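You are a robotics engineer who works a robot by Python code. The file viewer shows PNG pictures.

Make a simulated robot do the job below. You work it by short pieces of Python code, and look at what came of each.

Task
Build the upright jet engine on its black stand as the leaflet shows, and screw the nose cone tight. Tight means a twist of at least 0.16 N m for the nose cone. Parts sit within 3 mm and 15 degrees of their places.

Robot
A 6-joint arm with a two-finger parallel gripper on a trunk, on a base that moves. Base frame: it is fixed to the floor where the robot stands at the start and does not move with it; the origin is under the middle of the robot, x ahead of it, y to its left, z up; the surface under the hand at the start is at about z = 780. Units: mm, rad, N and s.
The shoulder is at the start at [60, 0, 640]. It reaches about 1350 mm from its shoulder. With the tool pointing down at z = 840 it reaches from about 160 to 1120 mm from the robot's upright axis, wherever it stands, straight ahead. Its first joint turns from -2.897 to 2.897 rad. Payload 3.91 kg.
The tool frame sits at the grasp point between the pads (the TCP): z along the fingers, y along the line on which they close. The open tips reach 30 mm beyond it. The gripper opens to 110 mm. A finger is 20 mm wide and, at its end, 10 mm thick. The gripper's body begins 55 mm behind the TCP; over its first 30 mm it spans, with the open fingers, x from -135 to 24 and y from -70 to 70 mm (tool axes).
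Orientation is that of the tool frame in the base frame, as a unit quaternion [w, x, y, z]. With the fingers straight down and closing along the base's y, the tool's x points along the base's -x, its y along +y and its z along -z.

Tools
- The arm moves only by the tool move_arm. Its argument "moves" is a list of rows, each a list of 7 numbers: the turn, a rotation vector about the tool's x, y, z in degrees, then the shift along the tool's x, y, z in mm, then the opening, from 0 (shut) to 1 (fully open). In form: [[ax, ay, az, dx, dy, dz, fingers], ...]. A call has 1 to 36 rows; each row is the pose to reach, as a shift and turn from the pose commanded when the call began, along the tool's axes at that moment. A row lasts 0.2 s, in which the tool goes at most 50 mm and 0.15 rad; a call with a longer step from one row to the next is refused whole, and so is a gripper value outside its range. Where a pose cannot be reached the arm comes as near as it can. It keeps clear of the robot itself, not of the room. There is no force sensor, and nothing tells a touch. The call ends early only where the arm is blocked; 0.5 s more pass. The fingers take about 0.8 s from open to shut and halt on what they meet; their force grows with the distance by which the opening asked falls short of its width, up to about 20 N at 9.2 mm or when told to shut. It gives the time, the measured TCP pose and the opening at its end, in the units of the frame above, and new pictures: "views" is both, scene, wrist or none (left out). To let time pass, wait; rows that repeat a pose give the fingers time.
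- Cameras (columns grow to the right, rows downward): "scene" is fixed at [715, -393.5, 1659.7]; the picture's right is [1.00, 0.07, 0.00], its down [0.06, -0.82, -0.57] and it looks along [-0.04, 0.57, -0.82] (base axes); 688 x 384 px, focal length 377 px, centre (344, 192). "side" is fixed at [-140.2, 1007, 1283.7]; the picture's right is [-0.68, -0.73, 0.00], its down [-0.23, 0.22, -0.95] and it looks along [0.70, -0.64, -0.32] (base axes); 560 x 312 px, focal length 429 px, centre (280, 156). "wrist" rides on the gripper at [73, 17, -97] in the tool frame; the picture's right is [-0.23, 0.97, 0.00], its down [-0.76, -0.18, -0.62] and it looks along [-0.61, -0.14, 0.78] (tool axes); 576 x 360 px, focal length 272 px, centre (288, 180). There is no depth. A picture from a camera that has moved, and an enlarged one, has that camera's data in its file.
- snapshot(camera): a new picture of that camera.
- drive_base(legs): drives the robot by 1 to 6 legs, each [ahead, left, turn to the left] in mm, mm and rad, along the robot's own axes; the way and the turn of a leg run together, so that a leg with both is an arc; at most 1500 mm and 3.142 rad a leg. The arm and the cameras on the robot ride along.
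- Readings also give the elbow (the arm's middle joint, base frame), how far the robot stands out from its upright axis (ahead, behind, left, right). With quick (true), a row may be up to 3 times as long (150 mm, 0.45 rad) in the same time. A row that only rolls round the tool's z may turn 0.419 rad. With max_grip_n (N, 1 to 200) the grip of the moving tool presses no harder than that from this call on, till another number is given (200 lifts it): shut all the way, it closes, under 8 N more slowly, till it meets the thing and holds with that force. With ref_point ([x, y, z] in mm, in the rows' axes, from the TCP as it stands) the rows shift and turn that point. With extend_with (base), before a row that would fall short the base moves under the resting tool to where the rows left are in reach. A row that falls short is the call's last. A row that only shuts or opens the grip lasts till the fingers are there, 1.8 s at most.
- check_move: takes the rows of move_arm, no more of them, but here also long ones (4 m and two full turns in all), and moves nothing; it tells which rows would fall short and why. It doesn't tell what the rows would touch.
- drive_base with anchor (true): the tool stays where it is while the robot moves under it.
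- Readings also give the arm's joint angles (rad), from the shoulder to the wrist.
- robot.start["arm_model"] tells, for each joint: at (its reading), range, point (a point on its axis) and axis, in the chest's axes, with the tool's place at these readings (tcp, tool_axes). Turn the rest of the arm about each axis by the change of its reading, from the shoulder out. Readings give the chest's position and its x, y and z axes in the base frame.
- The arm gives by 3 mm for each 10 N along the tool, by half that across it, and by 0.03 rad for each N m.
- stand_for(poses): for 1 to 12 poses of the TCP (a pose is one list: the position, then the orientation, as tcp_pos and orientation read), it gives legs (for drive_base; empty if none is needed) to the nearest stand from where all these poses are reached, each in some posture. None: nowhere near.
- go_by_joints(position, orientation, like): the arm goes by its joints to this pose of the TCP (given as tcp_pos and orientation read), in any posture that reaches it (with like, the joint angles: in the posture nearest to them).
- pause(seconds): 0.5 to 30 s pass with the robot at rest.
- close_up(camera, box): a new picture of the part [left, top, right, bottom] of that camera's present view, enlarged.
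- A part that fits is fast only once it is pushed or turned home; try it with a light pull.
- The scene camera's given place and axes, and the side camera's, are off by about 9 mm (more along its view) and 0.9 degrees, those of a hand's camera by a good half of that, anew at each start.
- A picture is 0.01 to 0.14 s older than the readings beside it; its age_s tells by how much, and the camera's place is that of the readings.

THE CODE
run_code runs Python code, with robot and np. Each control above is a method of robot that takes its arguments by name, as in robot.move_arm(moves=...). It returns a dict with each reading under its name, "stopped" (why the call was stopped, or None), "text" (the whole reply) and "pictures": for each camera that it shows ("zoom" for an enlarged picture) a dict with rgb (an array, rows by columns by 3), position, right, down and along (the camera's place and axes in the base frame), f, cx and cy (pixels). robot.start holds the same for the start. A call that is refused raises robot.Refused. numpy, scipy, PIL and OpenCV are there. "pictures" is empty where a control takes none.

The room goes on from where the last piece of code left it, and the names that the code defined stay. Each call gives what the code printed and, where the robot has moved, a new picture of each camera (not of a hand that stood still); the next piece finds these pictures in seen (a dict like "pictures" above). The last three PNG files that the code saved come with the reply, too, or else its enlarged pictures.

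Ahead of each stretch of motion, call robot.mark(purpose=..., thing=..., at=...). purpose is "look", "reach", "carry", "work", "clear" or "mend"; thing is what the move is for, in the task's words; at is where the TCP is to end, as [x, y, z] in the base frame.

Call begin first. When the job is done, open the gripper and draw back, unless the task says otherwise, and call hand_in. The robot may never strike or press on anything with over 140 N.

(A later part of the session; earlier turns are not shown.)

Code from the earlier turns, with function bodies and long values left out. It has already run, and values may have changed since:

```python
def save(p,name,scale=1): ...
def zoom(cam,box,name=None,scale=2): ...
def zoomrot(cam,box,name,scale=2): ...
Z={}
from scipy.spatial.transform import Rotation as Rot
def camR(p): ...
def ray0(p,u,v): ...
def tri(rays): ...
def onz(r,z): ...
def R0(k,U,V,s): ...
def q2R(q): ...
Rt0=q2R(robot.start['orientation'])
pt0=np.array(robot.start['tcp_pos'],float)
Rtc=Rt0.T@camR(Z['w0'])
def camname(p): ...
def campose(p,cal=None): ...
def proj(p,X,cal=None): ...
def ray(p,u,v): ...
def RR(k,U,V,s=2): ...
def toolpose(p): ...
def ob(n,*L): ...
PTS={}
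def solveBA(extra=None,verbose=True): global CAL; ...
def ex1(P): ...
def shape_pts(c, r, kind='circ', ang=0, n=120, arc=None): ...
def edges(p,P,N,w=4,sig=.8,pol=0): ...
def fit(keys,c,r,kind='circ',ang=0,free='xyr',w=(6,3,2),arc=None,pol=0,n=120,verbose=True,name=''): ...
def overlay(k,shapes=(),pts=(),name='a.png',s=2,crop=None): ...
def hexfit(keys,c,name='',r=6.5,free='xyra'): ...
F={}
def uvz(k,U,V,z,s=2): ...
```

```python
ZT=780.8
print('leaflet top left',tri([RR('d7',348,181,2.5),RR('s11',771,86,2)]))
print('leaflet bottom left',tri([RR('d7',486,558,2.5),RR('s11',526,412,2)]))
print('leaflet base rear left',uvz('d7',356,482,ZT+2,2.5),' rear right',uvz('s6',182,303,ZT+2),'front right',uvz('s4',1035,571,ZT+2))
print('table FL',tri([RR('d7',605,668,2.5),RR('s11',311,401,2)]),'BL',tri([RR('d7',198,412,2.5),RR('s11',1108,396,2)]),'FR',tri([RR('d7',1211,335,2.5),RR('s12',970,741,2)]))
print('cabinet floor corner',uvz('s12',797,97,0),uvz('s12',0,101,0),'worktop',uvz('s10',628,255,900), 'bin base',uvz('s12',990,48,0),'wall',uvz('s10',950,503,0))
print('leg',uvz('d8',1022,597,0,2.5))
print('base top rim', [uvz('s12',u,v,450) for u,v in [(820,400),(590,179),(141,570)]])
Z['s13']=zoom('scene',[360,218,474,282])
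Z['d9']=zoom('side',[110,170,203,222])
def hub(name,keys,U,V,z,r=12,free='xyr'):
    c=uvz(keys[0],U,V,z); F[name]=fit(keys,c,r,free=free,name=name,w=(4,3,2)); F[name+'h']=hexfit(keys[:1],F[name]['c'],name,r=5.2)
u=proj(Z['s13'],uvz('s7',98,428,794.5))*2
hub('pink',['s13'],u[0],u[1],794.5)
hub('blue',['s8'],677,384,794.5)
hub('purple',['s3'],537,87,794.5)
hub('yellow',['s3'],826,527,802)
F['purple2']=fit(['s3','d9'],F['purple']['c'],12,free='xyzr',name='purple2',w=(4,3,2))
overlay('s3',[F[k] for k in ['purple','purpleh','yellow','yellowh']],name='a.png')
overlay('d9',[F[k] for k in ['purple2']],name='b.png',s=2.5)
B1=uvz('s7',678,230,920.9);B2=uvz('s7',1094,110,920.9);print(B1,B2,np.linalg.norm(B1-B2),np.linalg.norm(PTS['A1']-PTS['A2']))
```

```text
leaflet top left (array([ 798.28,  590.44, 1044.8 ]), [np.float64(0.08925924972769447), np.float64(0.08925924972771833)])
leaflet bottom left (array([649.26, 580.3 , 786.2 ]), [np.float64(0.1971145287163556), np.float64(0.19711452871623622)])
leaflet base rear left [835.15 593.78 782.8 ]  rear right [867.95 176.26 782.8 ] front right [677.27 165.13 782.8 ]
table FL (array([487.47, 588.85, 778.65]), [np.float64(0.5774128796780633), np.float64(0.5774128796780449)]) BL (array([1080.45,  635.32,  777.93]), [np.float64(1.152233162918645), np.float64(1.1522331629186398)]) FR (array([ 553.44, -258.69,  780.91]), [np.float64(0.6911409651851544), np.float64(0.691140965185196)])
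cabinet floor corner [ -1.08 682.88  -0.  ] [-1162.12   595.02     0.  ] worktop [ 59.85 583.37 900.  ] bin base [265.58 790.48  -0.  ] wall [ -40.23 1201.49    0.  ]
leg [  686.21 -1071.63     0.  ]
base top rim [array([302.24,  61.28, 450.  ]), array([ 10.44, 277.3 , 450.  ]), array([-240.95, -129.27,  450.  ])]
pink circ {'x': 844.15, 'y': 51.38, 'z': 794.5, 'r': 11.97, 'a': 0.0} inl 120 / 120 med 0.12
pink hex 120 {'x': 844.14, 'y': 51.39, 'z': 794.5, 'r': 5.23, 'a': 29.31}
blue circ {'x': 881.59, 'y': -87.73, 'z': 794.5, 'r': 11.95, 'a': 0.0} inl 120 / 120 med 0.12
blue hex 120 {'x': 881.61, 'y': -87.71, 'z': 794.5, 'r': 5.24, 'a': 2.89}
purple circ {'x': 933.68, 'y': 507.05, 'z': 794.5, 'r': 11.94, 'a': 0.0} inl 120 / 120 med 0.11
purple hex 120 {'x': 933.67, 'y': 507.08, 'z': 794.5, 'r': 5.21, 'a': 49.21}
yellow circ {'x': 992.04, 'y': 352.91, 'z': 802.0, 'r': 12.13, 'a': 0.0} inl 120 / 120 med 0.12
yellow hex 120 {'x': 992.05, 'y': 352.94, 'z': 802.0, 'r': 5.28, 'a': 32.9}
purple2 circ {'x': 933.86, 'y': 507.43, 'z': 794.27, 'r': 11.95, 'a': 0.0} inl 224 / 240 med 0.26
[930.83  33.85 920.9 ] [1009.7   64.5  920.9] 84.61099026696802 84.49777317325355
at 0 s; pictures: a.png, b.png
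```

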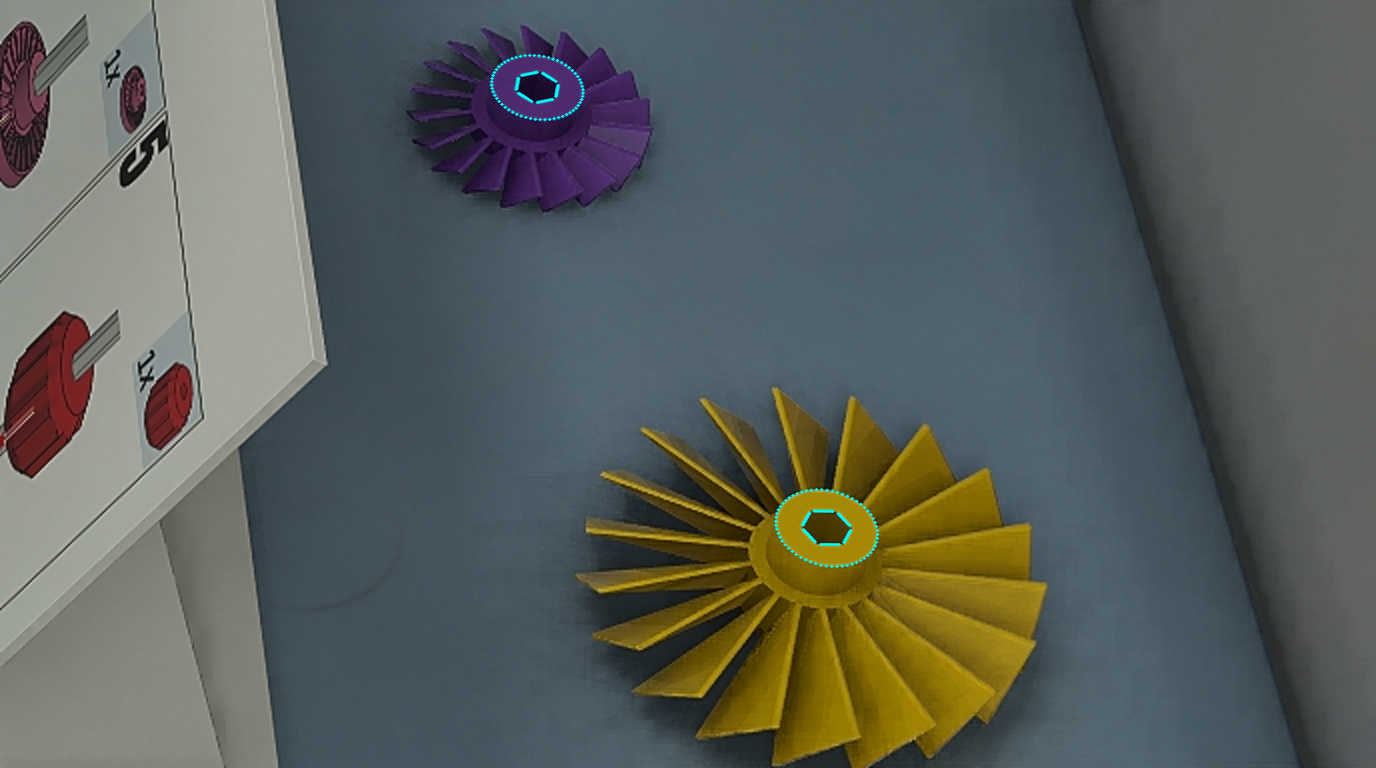

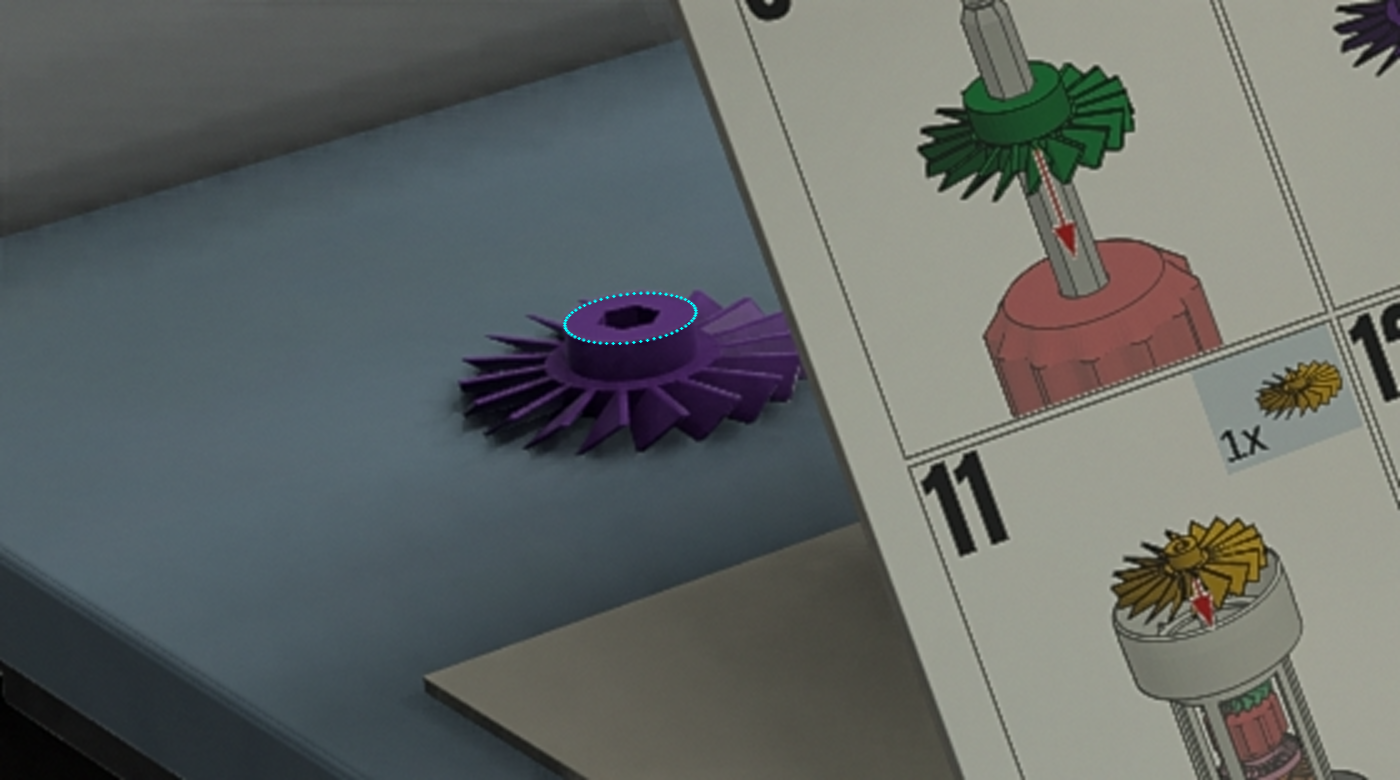

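```python
AM=robot.start['arm_model']; JI=[0,1,3,4,5,6]
Q0=np.array(AM['at']); JP=np.array(AM['point']); JA=np.array(AM['axis'],float); RNG=np.array(AM['range'])
for i in JI: JA[i]/=np.linalg.norm(JA[i])
def orth(M): U,_,V=np.linalg.svd(np.array(M,float)); return U@V
def T4(R,p): T=np.eye(4);T[:3,:3]=R;T[:3,3]=p;return T
TOOL0=T4(orth(np.array(AM['tool_axes']).T),AM['tcp'])
def chestT(r): return T4(orth(np.array(r['chest axes']).T),r['chest position'])
CH0=chestT(robot.start)
def fk(q,CH,all=False):
    T=CH.copy(); L={}
    for i in JI:
        R=Rot.from_rotvec(JA[i]*(q[i]-Q0[i])).as_matrix(); T=T@T4(R,JP[i]-R@JP[i]); L[i]=T
    return (T@TOOL0,L) if all else T@TOOL0
print(fk(Q0,CH0))
def tp(T,p): return np.asarray(p,float)@T[:3,:3].T+T[:3,3]
Wc=tp(CH0,JP[5]); Fa=CH0[:3,:3]@JA[4]; El=tp(CH0,JP[3]); Sh=tp(CH0,JP[1]); print(Wc,El,Sh)
def lined(r,p,a):
    o,d=r; n=np.cross(d,a); n/=np.linalg.norm(n); t=np.linalg.lstsq(np.c_[a,-d],o-p,rcond=None)[0][0]; return round(t),round(abs(np.dot(o-p,n)),1)
print([lined(RR('d6',u,v,2.5),Wc,-Fa) for u,v in [(205,57),(280,30),(330,68),(420,78),(600,100),(830,127),(950,140),(1050,188),(1120,203),(1230,205)]])
print([lined(RR('s10',u,v,2),Wc,-Fa) for u,v in [(1120,25),(1050,47),(830,123),(670,180),(590,215),(460,262),(430,2),(320,30)]])
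ua=(El-Sh)/np.linalg.norm(El-Sh)
print([lined(RR('d8',u,v,2.5),Sh,ua) for u,v in [(1258,10),(1258,200),(1256,400),(1236,480),(1265,620),(1185,700)]])
print([lined(RR('s12',u,v,2),Sh,ua) for u,v in [(305,0),(385,150),(440,220),(30,0),(205,235)]])
# hand geometry in tool frame
def intool(X): return Rt0.T@(X-pt0)
print('housing corner(+y,bottom,inner)',[intool(onz(RR('g1',u,v,2),1168)) for u,v in [(915,443),(1058,440)]])
for u,v in [(905,330),(1060,330),(660,350),(737,350),(742,175),(455,300),(420,60),(690,60),(690,20),(930,60),(262,149),(207,90),(325,95)]:
    o,d=RR('g1',u,v,2); out=[]
    for y in (-45,-20,0,17):
        t=(pt0[1]+y-o[1])/d[1]; out.append(intool(o+t*d).round(0))
    print(u,v,out)
print('cam cube',[intool(tri([RR('g1',262,149,2),RR('g2',u,v,2.5)])[0]) for u,v in [(898,340),(835,335)]])
```

```text
[[  -1.     -0.      0.    594.23]
 [  -0.      1.      0.    326.37]
 [  -0.      0.     -1.   1115.22]
 [   0.      0.      0.      1.  ]]
[ 593.85  326.32 1320.22] [ 132.17   43.61 1228.54] [ 60.8   -0.1  639.81]
[(-3, np.float64(43.4)), (35, np.float64(26.7)), (63, np.float64(42.5)), (110, np.float64(42.9)), (200, np.float64(44.5)), (310, np.float64(46.0)), (365, np.float64(46.3)), (413, np.float64(63.0)), (445, np.float64(66.2)), (491, np.float64(61.9))]
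[(64, np.float64(47.1)), (98, np.float64(45.9)), (200, np.float64(44.8)), (271, np.float64(44.6)), (307, np.float64(46.8)), (362, np.float64(46.9)), (322, np.float64(41.2)), (362, np.float64(43.5))]
[(481, np.float64(50.7)), (370, np.float64(47.6)), (245, np.float64(45.1)), (191, np.float64(54.2)), (97, np.float64(36.0)), (32, np.float64(79.0))]
[(396, np.float64(52.9)), (250, np.float64(46.9)), (159, np.float64(52.8)), (469, np.float64(49.8)), (260, np.float64(59.7))]
housing corner(+y,bottom,inner) [array([-94.96, -45.26, -55.1 ]), array([-132.71,  -41.28,  -55.18])]
905 330 [array([-92., -45., -88.]), array([-90., -20., -72.]), array([-90.,   0., -58.]), array([-89.,  17., -47.])]
1060 330 [array([-131.,  -45.,  -90.]), array([-131.,  -20.,  -74.]), array([-132.,    0.,  -60.]), array([-132.,   17.,  -49.])]
660 350 [array([-28., -45., -79.]), array([-25., -20., -62.]), array([-22.,  -0., -49.]), array([-20.,  17., -37.])]
737 350 [array([-48., -45., -80.]), array([-46., -20., -63.]), array([-43.,  -0., -50.]), array([-42.,  17., -38.])]
742 175 [array([ -51.,  -45., -129.]), array([ -48.,  -20., -114.]), array([ -46.,   -0., -101.]), array([-44.,  17., -91.])]
455 300 [array([ 24., -45., -91.]), array([ 29., -20., -75.]), array([ 34.,  -0., -62.]), array([ 38.,  17., -50.])]
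420 60 [array([  26.,  -45., -154.]), array([  31.,  -20., -140.]), array([  36.,   -0., -129.]), array([  39.,   17., -120.])]
690 60 [array([ -39.,  -45., -157.]), array([ -36.,  -20., -143.]), array([ -34.,   -0., -132.]), array([ -31.,   17., -122.])]
690 20 [array([ -39.,  -45., -167.]), array([ -36.,  -20., -153.]), array([ -34.,   -0., -142.]), array([ -32.,   17., -133.])]
930 60 [array([ -96.,  -45., -159.]), array([ -95.,  -20., -145.]), array([ -94.,   -0., -134.]), array([ -94.,   17., -125.])]
262 149 [array([  68.,  -45., -130.]), array([  75.,  -20., -115.]), array([  80.,   -0., -103.]), array([ 85.,  17., -93.])]
207 90 [array([  79.,  -45., -145.]), array([  86.,  -20., -130.]), array([  92.,   -0., -119.]), array([  97.,   17., -109.])]
325 95 [array([  50.,  -45., -145.]), array([  56.,  -20., -130.]), array([  61.,   -0., -119.]), array([  66.,   17., -109.])]
cam cube [array([ 83.62,  10.99, -96.49]), array([ 82.52,  27.42, -93.87])]
at 0 s; pictures: none, as the robot has not moved
```

```python
TA=np.radians(4.45); EX=np.array([np.cos(TA),np.sin(TA),0]); EY=np.array([-np.sin(TA),np.cos(TA),0]); EZ=np.array([0,0,1.]); TO=np.array([553.4,-258.7,0])
def tab(X): X=np.asarray(X,float)-TO; return np.stack([X@EX,X@EY,X[...,2]],-1)
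def untab(x,y,z=0): return TO+x*EX+y*EY+z*EZ
yw=tab(uvz('s10',950,503,0))[1]
for u,v in [(878,392),(958,0)]:
    o,d=RR('s11',u,v); t=(yw-tab(o)[1])/(d@EY); print('wall corner',tab(o+t*d))
print('strut',[tab(o+d*(409-tab(o)[1])/(d@EY)) for o,d in [RR('s11',815,630),RR('s3',240,450),RR('s3',160,520)]])
# fan case
c=uvz('s6',742,332,828)
F['fc']=fit(['s6'],c,59,name='fancase top outer',arc=(150,330),w=(8,4,2))
for z in (822,825,828,831):
    v=fit(['s6'],uvz('s6',742,332,z),59,w=(8,4,2),verbose=False); b=fit(['s6'],[v['x'],v['y'],ZT],v['r'],free='z',arc=(170,250),w=(8,4,2),verbose=False); print(z,v['c'],v['r'],'bottom z',b['z'])
nose=tri([RR('d1',1104,200,2.5),RR('w6',276,523)]); print('nose',nose, tri([RR('d1',1105,46,2.5),RR('w6',273,580)]))
def boxpts(lo,hi,step=12):
    g=[np.linspace(a,b,max(2,int(np.ceil((b-a)/step))+1)) for a,b in zip(lo,hi)]
    P=np.stack(np.meshgrid(*g,indexing='ij'),-1).reshape(-1,3); m=np.any((P==np.array(lo))|(P==np.array(hi)),1); return P[m]
def cylpts(r,z0,z1): return np.array([[r*np.cos(a),r*np.sin(a),z] for z in np.arange(z0,z1+1,10) for a in np.linspace(0,6.283,18,endpoint=False)])
camP=np.array([74,17,-101.])+boxpts((-13,-13,-26),(13,13,0),6)@Rtc.T
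BODY=np.vstack([boxpts((-24,-62,-74),(24,62,-55),6),boxpts((-27,-58,-102),(27,58,-74),8),boxpts((-50,-25,-114),(-27,25,-62)),cylpts(37,-170,-100),
  boxpts((-135,-48,-130),(-90,48,-55)),boxpts((-115,-32,-160),(-30,32,-122)),camP,np.linspace((35,8,-135),(75,17,-120),6)+[0,0,7]])
def fingpts(w):
    a=np.vstack([boxpts((-10,w/2,10),(10,w/2+10,30),10),boxpts((-12,w/2,-55),(12,w/2+16,10),10)]); return np.vstack([a,a*[1,-1,1]])
def sdbox(P,c,h,R=None):
    Q=P-c
    if R is not None: Q=Q@R
    q=abs(Q)-h; return np.linalg.norm(np.maximum(q,0),axis=1)+np.minimum(q.max(1),0)
def sdcyl(P,x,y,r,z0,z1):
    q=np.c_[np.hypot(P[:,0]-x,P[:,1]-y)-r,abs(P[:,2]-(z0+z1)/2)-(z1-z0)/2]; return np.linalg.norm(np.maximum(q,0),axis=1)+np.minimum(q.max(1),0)
def slab(a,b,y0,y1,th=3):
    a=np.array(a,float);b=np.array(b,float);L=np.linalg.norm(b-a);u=(b-a)/L
    R=np.array([[u[0],0,-u[1]],[0,1,0],[u[1],0,u[0]]]); return np.array([(a[0]+b[0])/2,(y0+y1)/2,(a[1]+b[1])/2]),np.array([L/2,(y1-y0)/2,th]),R
LB=slab((159,783),(309,1045),408,830); LS=slab((345,783),(262,960),408,830)
CYL={'stand':(698.6,.9,68,780,794.6),'shaft':(698.6,.9,5.8,794,972),'grey':(592.2,326.4,25,780,810.6),'orange':(567.5,469.1,37,780,794.5),'pink':(844.1,51.4,30,780,794.5),
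'red':(756.9,-130.8,27,780,814.5),'green':(642.5,-177.5,26,780,794.6),'purple':(933.7,507.1,32,780,794.5),'blue':(881.6,-87.7,38,780,794.5),'yellow':(992,353,53,780,802),
'A':(592,162,45,780,921),'B':(973,43,45,780,921),'fc':(F['fc']['x'],F['fc']['y'],60,780,830),'nose':(nose[0][0],nose[0][1],16,780,818),'motors':(900,-480,170,780,1000)}
WALL=605
def sdf(P,skip=()):
    Q=tab(P); D={'table':sdbox(Q,np.array([298,0,745]),np.array([298,850,35.6])),'wall':WALL-Q[:,0],'leaflet':np.minimum(sdbox(Q,*LB),sdbox(Q,*LS))}
    for k,c in CYL.items(): D[k]=sdcyl(P,*c)
    return {k:v for k,v in D.items() if k not in skip}
def armpts(q,CH):
    T,L=fk(q,CH,True); W=tp(L[4],JP[5]); E=tp(L[1],JP[3]); S=tp(L[0],JP[1]); fa=L[3][:3,:3]@JA[4]; a6=L[4][:3,:3]@JA[5]
    P=[W-fa*t for t in range(0,400,10)]+[W+a6*15,W-a6*15]; r=[46]*40+[48,48]
    for t in np.linspace(0,1,6): P.append((W-fa*400)*(1-t)+E*t); r.append(68)
    for t in np.linspace(0,1,25): P.append(S*(1-t)+E*t); r.append(75 if t<.1 else 60)
    return np.array(P),np.array(r)
def ik(T,CH,q):
    q=np.array(q,float)
    for it in range(60):
        Tc,L=fk(q,CH,True); e=np.r_[T[:3,3]-Tc[:3,3],200*Rot.from_matrix(T[:3,:3]@Tc[:3,:3].T).as_rotvec()]
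        if np.linalg.norm(e)<.05: return q,True
        J=np.array([np.r_[np.cross(L[i][:3,:3]@JA[i],Tc[:3,3]-tp(L[i],JP[i])),200*L[i][:3,:3]@JA[i]] for i in JI]).T
        dq=J.T@np.linalg.solve(J@J.T+4*np.eye(6),e); q[JI]+=dq*min(1,.4/abs(dq).max())
    return q,False
def clear(T,q,CH,w=40,skip=(),fskip=()):
    out={}
    P,r=armpts(q,CH)
    for k,v in sdf(P,skip).items(): out['arm-'+k]=(v-r).min()
    B=tp(T,BODY)
    for k,v in sdf(B,skip).items(): out['hand-'+k]=v.min()
    for k,v in sdf(tp(T,fingpts(w)),tuple(skip)+tuple(fskip)).items(): out['fing-'+k]=v.min()
    out['self']=(np.linalg.norm(B[::3,None]-P[None,np.r_[6:40,42:len(P)]],axis=2)-r[np.r_[6:40,42:len(P)]]).min()
    return out
def worst(c,n=3): return [(k,round(float(v))) for k,v in sorted(c.items(),key=lambda t:t[1])[:n]]
def handR(az,tilt=0):
    # az: azimuth (deg) toward which the bulky housing (tool -x) points; tilt>0 leans the wrist toward the housing
    R=np.array([[-1,0,0],[0,1,0],[0,0,-1.]]); return Rot.from_euler('z',az,degrees=True).as_matrix()@Rot.from_euler('y',tilt,degrees=True).as_matrix()@R
def poseG(X,az,tilt,G): R=handR(az,tilt); return T4(R,np.asarray(X,float)-R@np.asarray(G,float))
def CHat(x,y,h): return T4(Rot.from_euler('z',h,degrees=True).as_matrix(),[x,y,0])@CH0
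def iks(T,CH,az):
    p=np.linalg.inv(CH)@T; a=np.arctan2(p[1,3],p[0,3]); h=np.arctan2(CH[1,0],CH[0,0])
    q=Q0.copy(); q[0]=-a; q[6]=(a+h-np.radians(az)+np.pi)%(2*np.pi)-np.pi
    q,ok=ik(T,CH,q); q[6]=(q[6]+np.pi)%(2*np.pi)-np.pi
    return q,ok and all(RNG[i,0]+.05<q[i]<RNG[i,1]-.05 for i in JI)
def Gt(t): return (-6*np.sign(t),0,30)
for yb in (450,520):
  for xb in (-170,-200):
    b=untab(xb,yb); CH=CHat(b[0],b[1],4.45); R=[]
    for az in range(-180,180,15):
        for t in (-30,-24,-18,-12,0,12,20,28):
            T=poseG([933.7,507.1,789],az,t,Gt(t)); q,ok=iks(T,CH,az)
            if ok:
                c=clear(T,q,CH,skip=('purple',),fskip=('table',)); R.append((min(c.values()),az,t,worst(c),q.round(2)))
    R.sort(key=lambda r:-r[0]); print(xb,yb,b)
    for r in R[:4]: print('  ',r[1:])
```

```text
wall corner [ 600.93 1501.85  217.08]
wall corner [ 595.65 1501.85  717.9 ]
strut [array([ 296.13,  409.  , 1021.81]), array([ 295.01,  409.  , 1021.89]), array([ 282.91,  409.  , 1002.56])]
fancase top outer circ {'x': 978.17, 'y': 151.23, 'z': 828.0, 'r': 58.45, 'a': 0.0} inl 117 / 119 med 0.11
822 [980.34 155.57 822.  ] 59.223136253517275 bottom z 774.236123618293
825 [979.38 153.6  825.  ] 58.99623116415388 bottom z 777.4071337736484
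828 [978.41 151.64 828.  ] 58.78416799976293 bottom z 780.5801141705946
831 [977.42 149.68 831.  ] 58.55734609641575 bottom z 783.7650998221435
nose (array([621.57, 248.48, 778.93]), [np.float64(0.4530287790079921), np.float64(0.4530287790080808)]) (array([619.83, 252.76, 816.12]), [np.float64(0.9101794231637284), np.float64(0.9101794231640326)])
-170 450 [349.   176.75   0.  ]
   (-180, -12, [('self', 13), ('arm-leaflet', 14), ('arm-table', 17)], array([-0.44,  0.16,  0.  ,  1.86,  0.11,  1.3 , -2.66]))
   (165, -12, [('arm-leaflet', 13), ('self', 13), ('hand-leaflet', 15)], array([-0.43,  0.15,  0.  ,  1.87,  0.15,  1.27, -2.43]))
   (-45, 20, [('arm-leaflet', 11), ('self', 12), ('hand-wall', 16)], array([-0.36,  0.14,  0.  ,  1.9 ,  0.35,  1.24,  1.09]))
   (135, -24, [('self', 10), ('arm-leaflet', 11), ('arm-table', 17)], array([-0.34,  0.15,  0.  ,  1.9 ,  0.41,  1.27, -2.09]))
-200 450 [319.09 174.43   0.  ]
   (-180, -12, [('arm-leaflet', 11), ('self', 12), ('hand-leaflet', 20)], array([-0.42,  0.21,  0.  ,  1.8 ,  0.1 ,  1.32, -2.67]))
   (165, -12, [('arm-leaflet', 10), ('self', 12), ('hand-leaflet', 15)], array([-0.41,  0.19,  0.  ,  1.82,  0.15,  1.29, -2.44]))
   (150, -18, [('self', 9), ('arm-leaflet', 12), ('hand-leaflet', 32)], array([-0.37,  0.21,  0.  ,  1.82,  0.27,  1.31, -2.26]))
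   (165, -18, [('self', 9), ('arm-leaflet', 14), ('hand-leaflet', 31)], array([-0.39,  0.23,  0.  ,  1.79,  0.21,  1.37, -2.48]))
-170 520 [343.57 246.54   0.  ]
   (-180, -12, [('self', 12), ('arm-leaflet', 13), ('hand-leaflet', 20)], array([-0.34,  0.12,  0.  ,  1.91,  0.09,  1.3 , -2.75]))
   (165, -12, [('arm-leaflet', 11), ('self', 14), ('hand-leaflet', 15)], array([-0.33,  0.11,  0.  ,  1.92,  0.13,  1.27, -2.52]))
   (165, -18, [('self', 11), ('arm-leaflet', 17), ('arm-table', 18)], array([-0.3 ,  0.14,  0.  ,  1.89,  0.19,  1.36, -2.56]))
   (150, -18, [('self', 10), ('arm-leaflet', 14), ('arm-table', 21)], array([-0.28,  0.12,  0.  ,  1.92,  0.25,  1.31, -2.35]))
-200 520 [313.66 244.21   0.  ]
   (-180, -12, [('arm-leaflet', 10), ('self', 11), ('hand-leaflet', 20)], array([-0.33,  0.16,  0.  ,  1.86,  0.08,  1.31, -2.77]))
   (165, -18, [('self', 10), ('arm-leaflet', 14), ('hand-leaflet', 31)], array([-0.29,  0.19,  0.  ,  1.84,  0.19,  1.38, -2.57]))
   (150, -18, [('self', 9), ('arm-leaflet', 11), ('hand-leaflet', 32)], array([-0.27,  0.17,  0.  ,  1.86,  0.25,  1.32, -2.35]))
   (165, -12, [('arm-leaflet', 9), ('self', 13), ('hand-leaflet', 15)], array([-0.31,  0.16,  0.  ,  1.87,  0.13,  1.29, -2.54]))
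at 0 s; pictures: none, as the robot has not moved
```

```python
WALL=598
def score(c): return min(v+(25 if k=='self' else (8 if k in('arm-table','hand-table') else 0)) for k,v in c.items())
def search(X,CH,tilts,skip,azs=range(-180,180,10),w=40,n=4,fskip=('table',),G=None,show=True):
    R=[]
    for az in azs:
        for t in tilts:
            T=poseG(X,az,t,G if G is not None else Gt(t)); q,ok=iks(T,CH,az)
            if ok:
                c=clear(T,q,CH,w,skip=skip,fskip=fskip); R.append((round(score(c)),az,t,worst(c,4),q.round(2)))
    R.sort(key=lambda r:-r[0])
    if show:
        for r in R[:n]: print('  ',r)
    return R
for xb,yb in [(-175,400),(-175,470),(-175,530)]:
    b=untab(xb,yb); CH=CHat(b[0],b[1],4.45); print(xb,yb,b)
    search([933.7,507.1,789],CH,(-30,-26,-22,-18,-14,20,24,28),('purple',),n=5)
print('first four from the start stand')
for n,X,w in [('grey',[592.2,326.4,804],66),('orange',[567.5,469.1,789],40),('pink',[844.1,51.4,789],40),('red',[756.9,-130.8,800],70)]:
    R=search(X,CH0,(28,),(n,),azs=range(-180,180,15),w=w,show=False); print(n,[(r[1],r[0],r[3][0][0],r[4][6].item()) for r in sorted(R,key=lambda r:r[1]) if r[0]>8])
for z in (822,833):
    R=search([698.6,.9,z],CH0,(28,),('shaft','grey'),azs=range(-180,180,15),w=40,show=False,fskip=('stand',)); print('stand',z,[(r[1],r[0],r[3][0][0],r[4][6].item()) for r in sorted(R,key=lambda r:r[1]) if r[0]>8])
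```

```text
-175 400 [347.89 126.52   0.  ]
   (12, 140, -18, [('arm-leaflet', 12), ('self', 12), ('arm-A', 12), ('arm-table', 18)], array([-0.45,  0.18,  0.  ,  1.84,  0.31,  1.24, -2.04]))
   (12, 150, -14, [('self', 12), ('arm-leaflet', 12), ('arm-A', 13), ('arm-table', 19)], array([-0.47,  0.19,  0.  ,  1.83,  0.23,  1.25, -2.15]))
   (11, 160, -14, [('arm-A', 11), ('self', 11), ('arm-leaflet', 14), ('arm-table', 17)], array([-0.48,  0.2 ,  0.  ,  1.82,  0.2 ,  1.28, -2.31]))
   (10, 140, -14, [('arm-leaflet', 10), ('self', 14), ('arm-A', 16), ('arm-table', 20)], array([-0.47,  0.17,  0.  ,  1.85,  0.25,  1.21, -2.  ]))
   (9, -130, -14, [('self', 7), ('arm-A', 9), ('arm-leaflet', 10), ('arm-table', 14)], array([-0.56,  0.23,  0.  ,  1.78, -0.06,  1.37,  2.93]))
-175 470 [342.46 196.31   0.  ]
   (20, 160, -26, [('self', 5), ('arm-table', 12), ('arm-wall', 20), ('arm-leaflet', 20)], array([-0.34,  0.21,  0.  ,  1.83,  0.31,  1.45, -2.47]))
   (20, 170, -22, [('self', 7), ('arm-table', 13), ('arm-leaflet', 20), ('hand-wall', 23)], array([-0.37,  0.21,  0.  ,  1.82,  0.22,  1.43, -2.59]))
   (19, -180, -18, [('self', 8), ('arm-table', 16), ('arm-leaflet', 19), ('hand-wall', 24)], array([-0.4 ,  0.19,  0.  ,  1.83,  0.14,  1.4 , -2.71]))
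   (19, -170, -18, [('self', 5), ('arm-table', 15), ('arm-leaflet', 19), ('hand-wall', 23)], array([-0.41,  0.2 ,  0.  ,  1.82,  0.1 ,  1.42, -2.86]))
   (19, 160, -22, [('self', 7), ('arm-table', 16), ('arm-leaflet', 19), ('arm-A', 32)], array([-0.35,  0.19,  0.  ,  1.84,  0.27,  1.39, -2.45]))
-175 530 [337.81 256.12   0.  ]
   (20, 160, -26, [('self', 6), ('arm-table', 15), ('arm-leaflet', 20), ('arm-wall', 21)], array([-0.25,  0.19,  0.  ,  1.86,  0.28,  1.46, -2.55]))
   (20, 170, -22, [('self', 7), ('arm-table', 17), ('arm-leaflet', 20), ('hand-wall', 23)], array([-0.28,  0.18,  0.  ,  1.86,  0.19,  1.44, -2.67]))
   (18, -180, -18, [('self', 7), ('arm-leaflet', 18), ('arm-table', 20), ('hand-wall', 24)], array([-0.31,  0.16,  0.  ,  1.87,  0.12,  1.4 , -2.79]))
   (18, -170, -18, [('self', 5), ('arm-leaflet', 18), ('arm-table', 19), ('hand-wall', 23)], array([-0.33,  0.17,  0.  ,  1.87,  0.07,  1.42, -2.93]))
   (18, 150, -30, [('self', 4), ('arm-table', 15), ('arm-leaflet', 18), ('arm-wall', 18)], array([-0.21,  0.19,  0.  ,  1.87,  0.37,  1.46, -2.44]))
first four from the start stand
grey [(-180, 22, 'fing-nose', -2.21), (-165, 21, 'fing-nose', -2.61), (-135, 17, 'fing-nose', 2.7), (90, 24, 'self', -0.78), (105, 24, 'self', -0.98), (120, 24, 'self', -1.18), (135, 27, 'self', -1.39), (150, 35, 'self', -1.62), (165, 26, 'fing-nose', -1.88)]
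orange [(-180, 56, 'self', -1.96), (-165, 61, 'self', -2.3), (-150, 52, 'self', -2.73), (-120, 23, 'hand-table', 2.59), (75, 12, 'self', -0.45), (90, 27, 'self', -0.65), (105, 28, 'self', -0.85), (120, 32, 'self', -1.04), (135, 34, 'self', -1.24), (150, 43, 'self', -1.46), (165, 52, 'self', -1.69)]
pink [(-135, 9, 'hand-stand', 2.04), (-120, 9, 'hand-stand', 1.77), (-105, 9, 'hand-blue', 1.53), (-90, 9, 'hand-blue', 1.31), (-75, 9, 'self', 1.11), (165, 9, 'hand-stand', -2.58)]
red [(-180, 24, 'hand-green', 2.8), (-165, 21, 'hand-green', 2.38), (-150, 21, 'hand-green', 2.03), (-135, 24, 'hand-green', 1.75), (-120, 35, 'self', 1.51), (-105, 39, 'self', 1.29), (-90, 16, 'self', 1.09), (-75, 15, 'self', 0.89), (-60, 15, 'self', 0.69), (-45, 17, 'self', 0.49), (-30, 18, 'self', 0.28), (-15, 15, 'self', 0.06), (0, 16, 'self', -0.15), (15, 20, 'self', -0.36), (30, 20, 'self', -0.57), (45, 20, 'self', -0.77), (60, 27, 'self', -0.97), (75, 20, 'self', -1.17), (150, 20, 'hand-stand', -2.54)]
stand 822 [(-165, 40, 'self', 2.68), (-150, 40, 'self', 2.27), (-135, 40, 'self', 1.94), (-120, 40, 'self', 1.67), (-105, 38, 'self', 1.44), (-90, 22, 'self', 1.22), (-75, 22, 'self', 1.02), (-60, 22, 'self', 0.82), (-45, 22, 'self', 0.62), (-30, 23, 'self', 0.42), (-15, 17, 'self', 0.21), (0, 15, 'self', 0.0), (15, 17, 'self', -0.21), (30, 23, 'self', -0.41), (165, 35, 'hand-A', -2.67)]
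stand 833 [(-165, 51, 'self', 2.68), (-150, 51, 'self', 2.28), (-135, 51, 'self', 1.96), (-120, 49, 'self', 1.68), (-105, 43, 'self', 1.45), (-90, 33, 'self', 1.23), (-75, 29, 'self', 1.03), (-60, 26, 'self', 0.83), (-45, 25, 'self', 0.63), (-30, 22, 'self', 0.42), (-15, 17, 'self', 0.21), (0, 14, 'self', 0.0), (15, 16, 'self', -0.21), (30, 22, 'self', -0.42), (165, 35, 'hand-A', -2.68)]
at 0 s; pictures: none, as the robot has not moved
```

```python
ST=dict(T=T4(Rt0,pt0),az=0.,tilt=0.,w=110.,q=np.array(robot.start['joint angles']),CH=CH0.copy(),des=T4(handR(0,0),pt0),cp=np.zeros(3),cr=np.zeros(3))
LOG=[]
def vec2T(v,G): return poseG(v[:3],v[3],v[4],G)
def gen(wps,G,acc=.34):
    # wps: dicts X,az,tilt,w (mm), v (speed share on the leg to it), b (blend share)
    G=np.asarray(G,float); cur=np.r_[tp(ST['des'],G),ST['az'],ST['tilt'],ST['w']]; V=[cur]; sp=[]; bl=[]
    for w in wps:
        v=V[-1].copy()
        if 'X' in w: v[:3]=w['X']
        if 'dX' in w: v[:3]+=w['dX']
        for i,k in ((3,'az'),(4,'tilt'),(5,'w')):
            if k in w: v[i]=w[k]
        V.append(v); sp.append(w.get('v',.9)); bl.append(w.get('b',40))
    def dist(a,b):
        A,B=vec2T(a,G),vec2T(b,G); return max(np.linalg.norm(A[:3,3]-B[:3,3])/50,np.linalg.norm(a[:3]-b[:3])/50,np.radians(np.hypot(a[3]-b[3],a[4]-b[4]))/.15,abs(a[5]-b[5])/40,1e-6)
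    D=[V[0]];S=[sp[0]]; last=V[0]
    for i in range(1,len(V)):
        if i<len(V)-1 and bl[i-1]>0:
            fa=min(.5 if i>1 else .9,bl[i-1]/50/dist(V[i],V[i-1])); fb=min(.5 if i<len(V)-2 else .9,bl[i-1]/50/dist(V[i],V[i+1]))
            a=V[i]+(V[i-1]-V[i])*fa; b=V[i]+(V[i+1]-V[i])*fb
            for t in np.linspace(0,1,41)[1:]: D.append(last+(a-last)*t); S.append(sp[i-1])
            for t in np.linspace(0,1,21)[1:]: D.append((1-t)**2*a+2*t*(1-t)*V[i]+t*t*b); S.append(sp[i-1]*(1-t)+sp[i]*t)
            last=b
        else:
            for t in np.linspace(0,1,41)[1:]: D.append(last+(V[i]-last)*t); S.append(sp[i-1])
            last=V[i]
    D=np.array(D); ds=np.array([dist(D[i],D[i+1]) for i in range(len(D)-1)]); v=np.array(S,float); v[0]=min(v[0],.15); v[-1]=min(v[-1],.1)
    for i in range(len(ds)): v[i+1]=min(v[i+1],np.sqrt(v[i]**2+2*acc*ds[i]))
    for i in range(len(ds))[::-1]: v[i]=min(v[i],np.sqrt(v[i+1]**2+2*acc*ds[i]))
    t=np.r_[0,np.cumsum(ds*2/(v[:-1]+v[1:]))]; n=max(1,int(np.ceil(t[-1]-1e-6))); tt=np.linspace(0,t[-1],n+1)[1:]
    return np.stack([np.interp(tt,t,D[:,j]) for j in range(6)],1)
def mkrows(V,G,cp0,cr0,cp,cr,nramp=None):
    rows=[];Ts=[]; Ti=np.linalg.inv(ST['T'])
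    for i,v in enumerate(V):
        f=min(1,(i+1)/(nramp or max(1,min(len(V),3)))); T=vec2T(v,G); T[:3,3]+=cp0+(cp-cp0)*f; T[:3,:3]=Rot.from_rotvec(cr0+(cr-cr0)*f).as_matrix()@T[:3,:3]
        D=Ti@T; rows.append([float(x) for x in np.r_[np.degrees(Rot.from_matrix(D[:3,:3]).as_rotvec()),D[:3,3],np.clip(v[5]/110,0,1)]]); Ts.append(T)
    return rows,Ts
def checkpath(V,G,skip=(),fskip=('table',),held=None,q=None,CH=None):
    q=ST['q'] if q is None else q; CH=ST['CH'] if CH is None else CH; out={}; qs=[]
    for i,v in enumerate(V):
        T=vec2T(v,G); q,ok=ik(T,CH,q); qs.append(q)
        if not ok or not all(RNG[j,0]<q[j]<RNG[j,1] for j in JI): print('IK problem row',i,q)
        c=clear(T,q,CH,max(v[5],20),skip,fskip)
        if held is not None:
            for k,d in sdf(v[:3]+held,tuple(skip)+tuple(fskip)).items(): c['held-'+k]=d.min()
        for k,d in c.items():
            if k not in out or d<out[k][0]: out[k]=(d,i)
    print(len(V),'rows; least clearance',[(k,round(float(d)),i) for k,(d,i) in sorted(out.items(),key=lambda t:t[1][0])[:6]],'end q',q)
    return q
def after(r,G=None):
    ST['q']=np.array(r['joint angles']); ST['r']=r; ST['gw']=r['grip_width']
    p=r['pictures'].get('wrist') or robot.snapshot(camera='wrist')['pictures']['wrist']; R,o=toolpose(p); ST['M']=T4(R,o); ST['p']=p
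    LOG.append((ST['T'].copy(),ST['M'].copy(),np.array(r['tcp_pos']),r['orientation'],ST['q'].copy(),r['t']))
    print('t',r['t'],'stopped',r['stopped'],'tcp',r['tcp_pos'],'grip',r['grip_width'],'q',ST['q'])
    print('  camtool-reading',o-r['tcp_pos'],'meas-des',o-ST['des'][:3,3],np.degrees(Rot.from_matrix(R@ST['des'][:3,:3].T).as_rotvec()),'meas-cmd',o-ST['T'][:3,3],np.degrees(Rot.from_matrix(R@ST['T'][:3,:3].T).as_rotvec()))
    if G is not None: print('  G at',tp(ST['M'],G))
def go(wps,G,dry=False,cp=None,cr=None,tail=(),skip=(),fskip=('table',),held=None,acc=.34,**kw):
    V=gen(wps,G,acc) if len(wps) else np.zeros((0,6))
    base=V[-1] if len(V) else np.r_[tp(ST['des'],G),ST['az'],ST['tilt'],ST['w']]
    for w in tail: V=np.vstack([V,np.r_[base[:5],w]])
    cp=ST['cp'] if cp is None else np.array(cp,float); cr=ST['cr'] if cr is None else np.array(cr,float)
    if dry:
        checkpath(V,G,skip,fskip,held)
        if len(V)<=36: print(robot.check_move(moves=mkrows(V,G,ST['cp'],ST['cr'],cp,cr)[0])['text'])
        return V
    while len(V):
        W,V=V[:36],V[36:]
        rows,Ts=mkrows(W,G,ST['cp'],ST['cr'],cp,cr); r=robot.move_arm(moves=rows,views='wrist',**kw)
        ST.update(T=Ts[-1],az=W[-1,3],tilt=W[-1,4],w=W[-1,5],des=vec2T(W[-1],G),cp=cp,cr=cr)
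        if r['stopped']: print(r['text']); break
    after(r,G); return r
G27=np.array([-6,0,30.])
WP=[dict(X=[592.2,326.4,990],az=-115,tilt=18,w=80,b=60),dict(X=[592.2,326.4,860],az=-135,tilt=27,w=72)]
V=go(WP,G27,dry=True); print(V.round(0))
```

```text
20 rows; least clearance [('self', -8, 3), ('hand-A', 16, 17), ('fing-nose', 48, 19), ('fing-grey', 49, 19), ('fing-A', 53, 19), ('fing-leaflet', 69, 19)] end q [-0.51 -0.08  0.    2.03  0.19  0.74  2.75]
every row is in reach
[[ 602.  328. 1081.   -3.    0.  109.]
 [ 601.  328. 1076.   -8.    1.  108.]
 [ 601.  327. 1070.  -16.    2.  106.]
 [ 600.  327. 1064.  -23.    4.  104.]
 [ 599.  327. 1058.  -31.    5.  102.]
 [ 599.  327. 1052.  -39.    6.  100.]
 [ 598.  327. 1046.  -46.    7.   98.]
 [ 597.  327. 1040.  -54.    8.   96.]
 [ 597.  327. 1033.  -61.   10.   94.]
 [ 596.  327. 1027.  -69.   11.   92.]
 [ 596.  327. 1021.  -77.   12.   90.]
 [ 595.  327. 1015.  -84.   13.   88.]
 [ 594.  327. 1009.  -92.   14.   86.]
 [ 594.  327. 1003.  -99.   16.   84.]
 [ 593.  326.  996. -107.   17.   82.]
 [ 592.  326.  978. -114.   19.   80.]
 [ 592.  326.  946. -122.   21.   77.]
 [ 592.  326.  903. -128.   24.   75.]
 [ 592.  326.  873. -133.   26.   73.]
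 [ 592.  326.  860. -135.   27.   72.]]
at 0 s; pictures: scene, wrist, side
```

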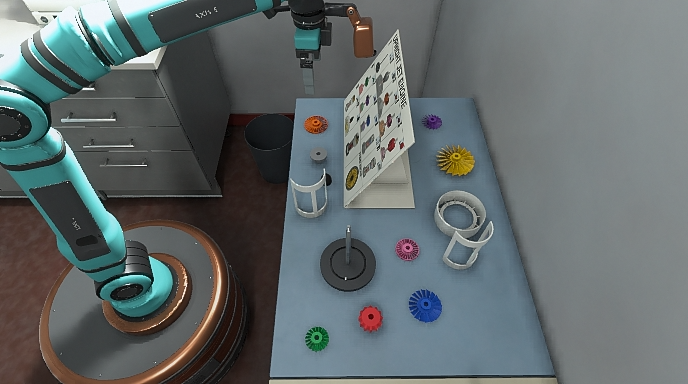

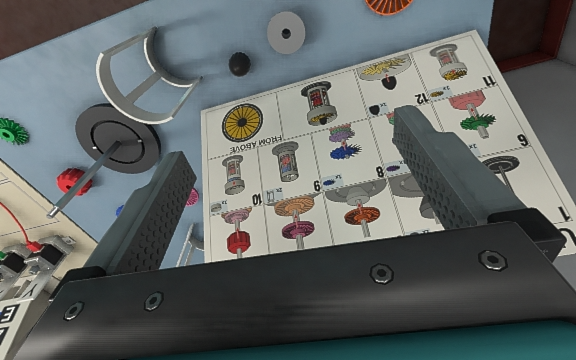

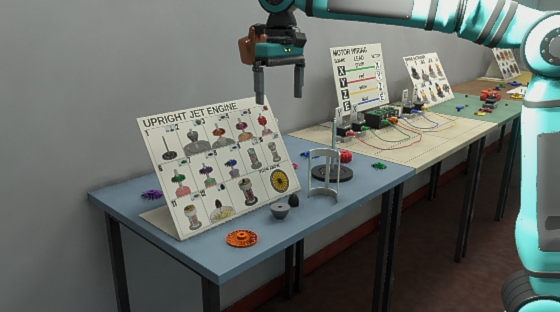

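```python
SELF=np.vstack([boxpts((-135,-48,-130),(-90,48,-55)),boxpts((-115,-32,-160),(-60,32,-122)),camP[::3]])
def clear(T,q,CH,w=40,skip=(),fskip=()):
    out={}
    P,r=armpts(q,CH)
    for k,v in sdf(P,skip).items(): out['arm-'+k]=(v-r).min()
    for k,v in sdf(tp(T,BODY),skip).items(): out['hand-'+k]=v.min()
    for k,v in sdf(tp(T,fingpts(w)),tuple(skip)+tuple(fskip)).items(): out['fing-'+k]=v.min()
    ii=np.r_[5:40,42:len(P)]
    out['self']=(np.linalg.norm(tp(T,SELF)[:,None]-P[None,ii],axis=2)-r[ii]).min()
    return out
WP=[dict(X=[592.2,326.4,975],az=-130,tilt=25,w=76,b=50),dict(X=[592.2,326.4,860],az=-138,tilt=27,w=70)]
V=go(WP,G27,dry=True)
checkpath(np.array([[592.2,326.4,z,-138,27,70] for z in (860,840,820,804)]),G27,skip=('grey',),q=iks(vec2T(V[-1],G27),CH0,-138)[0])
```

```text
22 rows; least clearance [('self', 23, 13), ('hand-A', 27, 19), ('fing-nose', 48, 21), ('fing-grey', 49, 21), ('fing-A', 53, 21), ('fing-leaflet', 70, 21)] end q [-0.52 -0.08  0.    2.03  0.15  0.73  2.84]
every row is in reach
4 rows; least clearance [('fing-nose', 15, 3), ('hand-A', 26, 3), ('self', 41, 0), ('hand-table', 41, 3), ('fing-leaflet', 42, 3), ('fing-A', 52, 1)] end q [-0.52 -0.04  0.    2.11  0.17  0.62  2.81]
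at 0 s; pictures: scene, wrist, side
```

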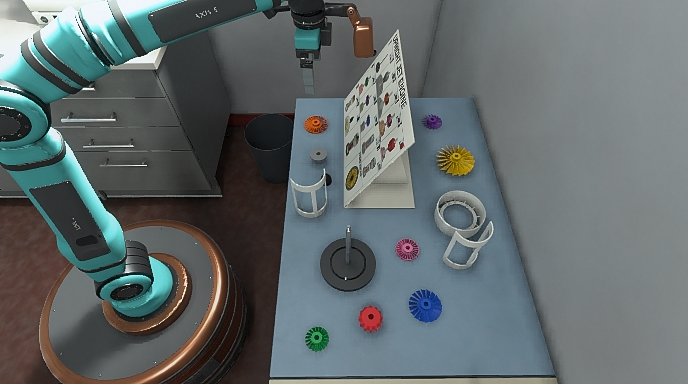

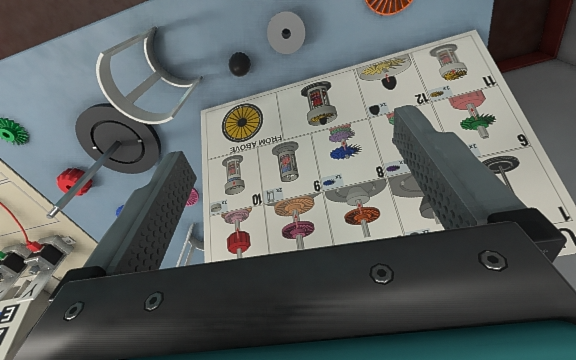

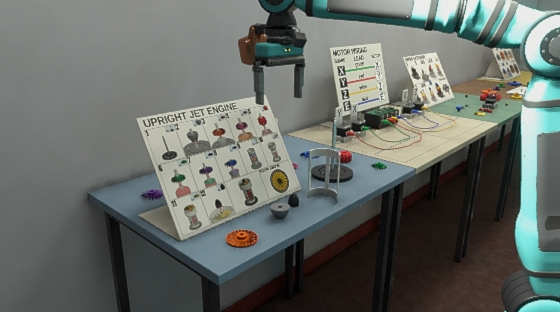

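```python
robot.mark(purpose='reach',thing='grey tail cone',at=[float(x) for x in poseG([592.2,326.4,804],-138,27,G27)[:3,3]])
r=go(WP,G27)
def zat(cam,X,key,name=None,mag=6,s=2):
    p0=Z['s_full'] if cam=='scene' else Z['d_full'] if cam=='side' else ST['p']
    H,W=p0['rgb'].shape[:2]; u=proj(p0,X); w,h=W/mag,H/mag
    l=np.clip(u[0]-w/2,0,W-w); t=np.clip(u[1]-h/2,0,H-h)
    Z[key]=zoom(cam,[l,t,l+w,t+h],name,s); return Z[key]
Z['s_full']=robot.start['pictures']['scene']; Z['d_full']=robot.start['pictures']['side']
Z['h1']=ST['p']
zat('wrist',F['grey']['c'],'h1g',mag=3)
overlay('h1g',[F['grey'],F['greyh']],name='a.png')
zat('side',ST['M'][:3,3]+[0,0,40],'h1d','b.png',mag=2.5,s=2.5)
overlay('h1',[F[k] for k in ['grey','orange','stand','tip']],pts=[PTS[k] for k in ['A1','A2','L2','L3']],name='c.png')
```

```text
t 5.7 stopped None tcp [588.4, 320.8, 890.4] grip 70.7 q [-0.52 -0.08  0.    2.03  0.15  0.73  2.84]
  camtool-reading [-1.17  2.6  -0.63] meas-des [1.18 2.54 0.32] [ 0.07 -0.01  0.03] meas-cmd [1.18 2.54 0.32] [ 0.07 -0.01  0.03]
  G at [593.38 328.98 860.33]
at 6 s; pictures: scene, wrist, side, a.png, b.png, c.png
```

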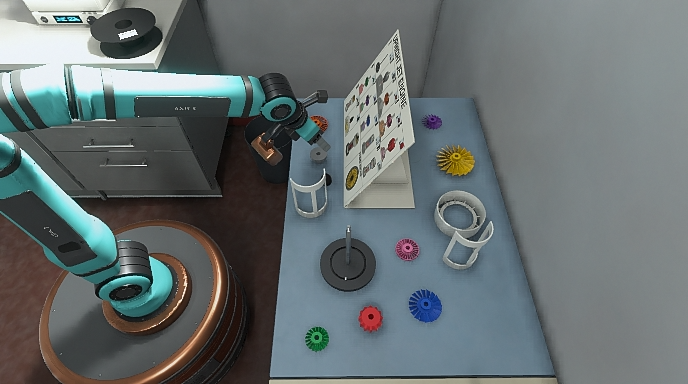

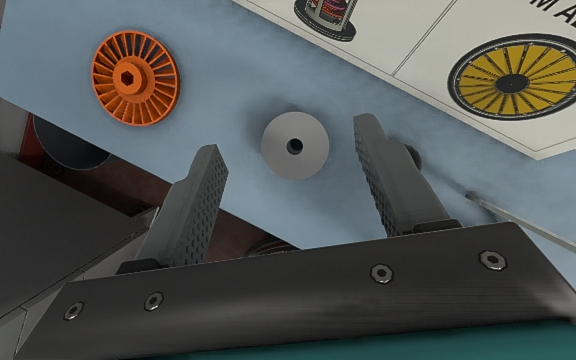

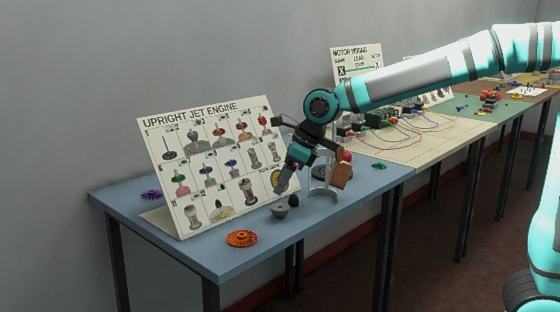

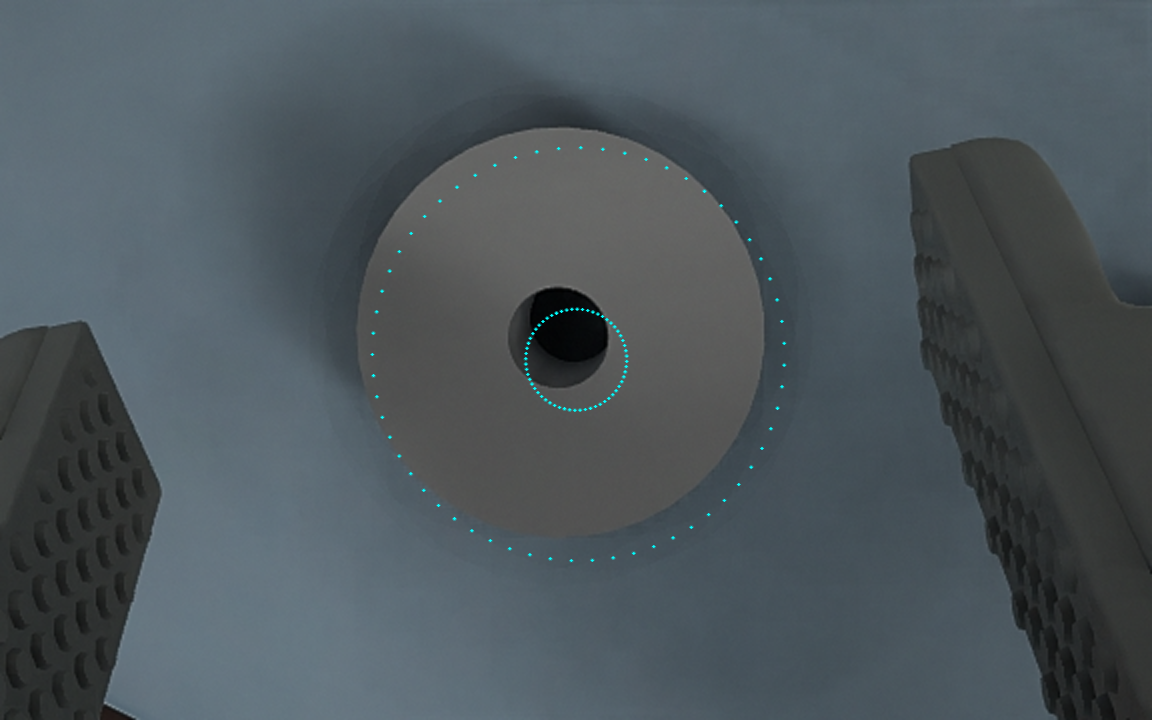

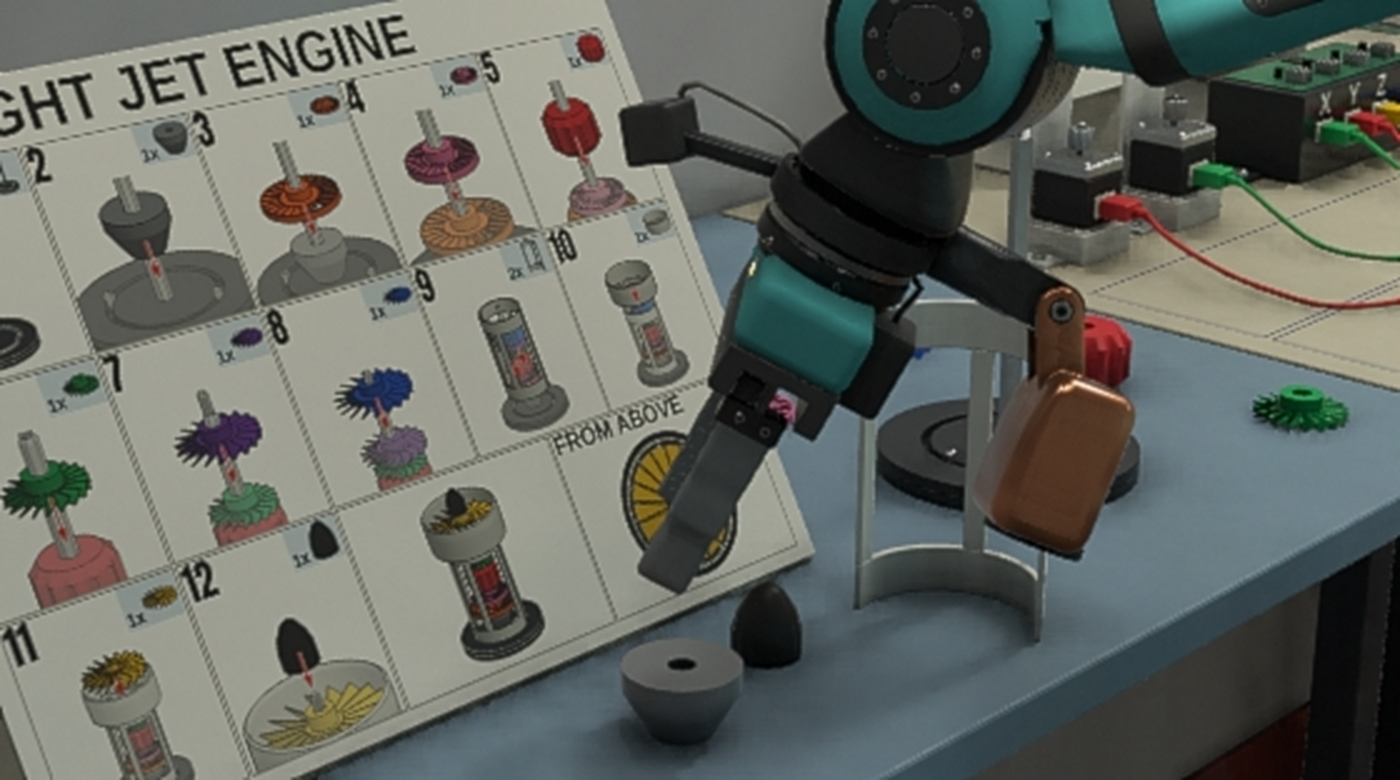

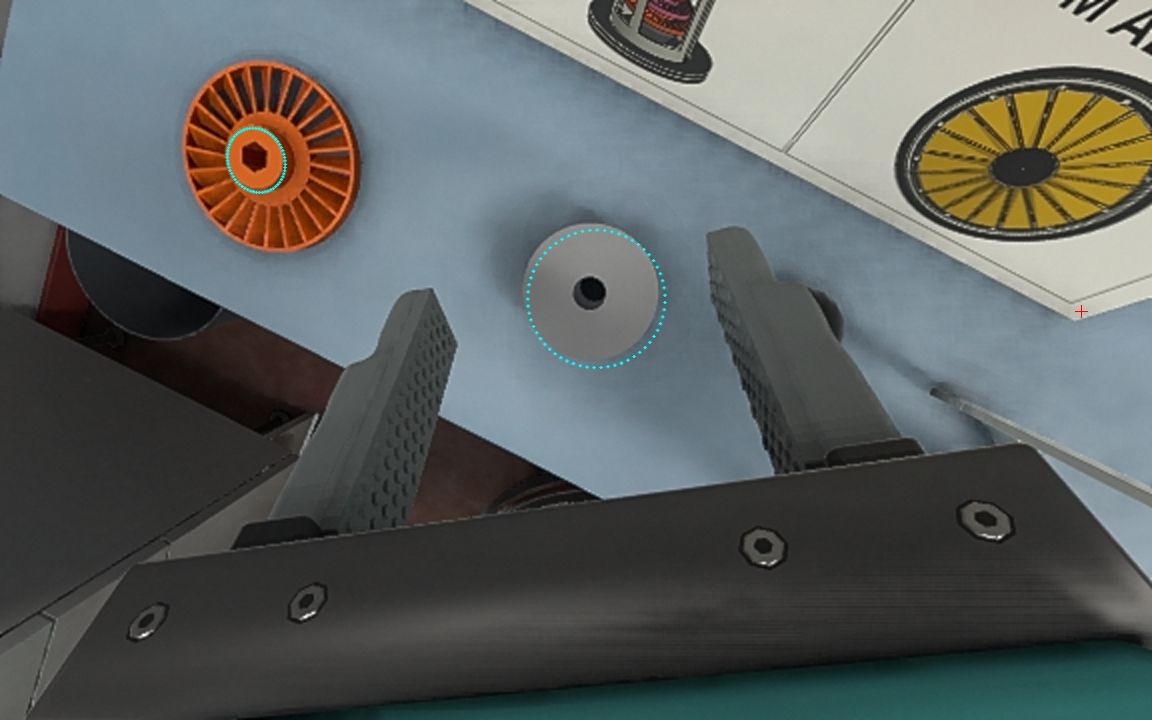

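```python
np.set_printoptions(precision=2,suppress=True,linewidth=170)
print(Rtc.round(4).tolist(), (q2R(LOG[-1][3]).T@camR(ST['p'])).round(4).tolist())
zat('wrist',F['orange']['c']-[0,0,4],'h1o',mag=3)
zat('wrist',PTS['L2'],'h1l','a.png',mag=4)
zat('side',ST['M'][:3,3]+[0,0,-30],'h1d2','b.png',mag=5,s=2.5)
zat('scene',ST['M'][:3,3]+[0,0,0],'h1s','c.png',mag=6)
```

```text
[[-0.2274, -0.7606, -0.6081], [0.9738, -0.1782, -0.1413], [-0.0009, -0.6242, 0.7812]] [[-0.2266, -0.7616, -0.6071], [0.974, -0.1761, -0.1427], [0.0018, -0.6237, 0.7817]]
at 6 s; pictures: a.png, b.png, c.png
```

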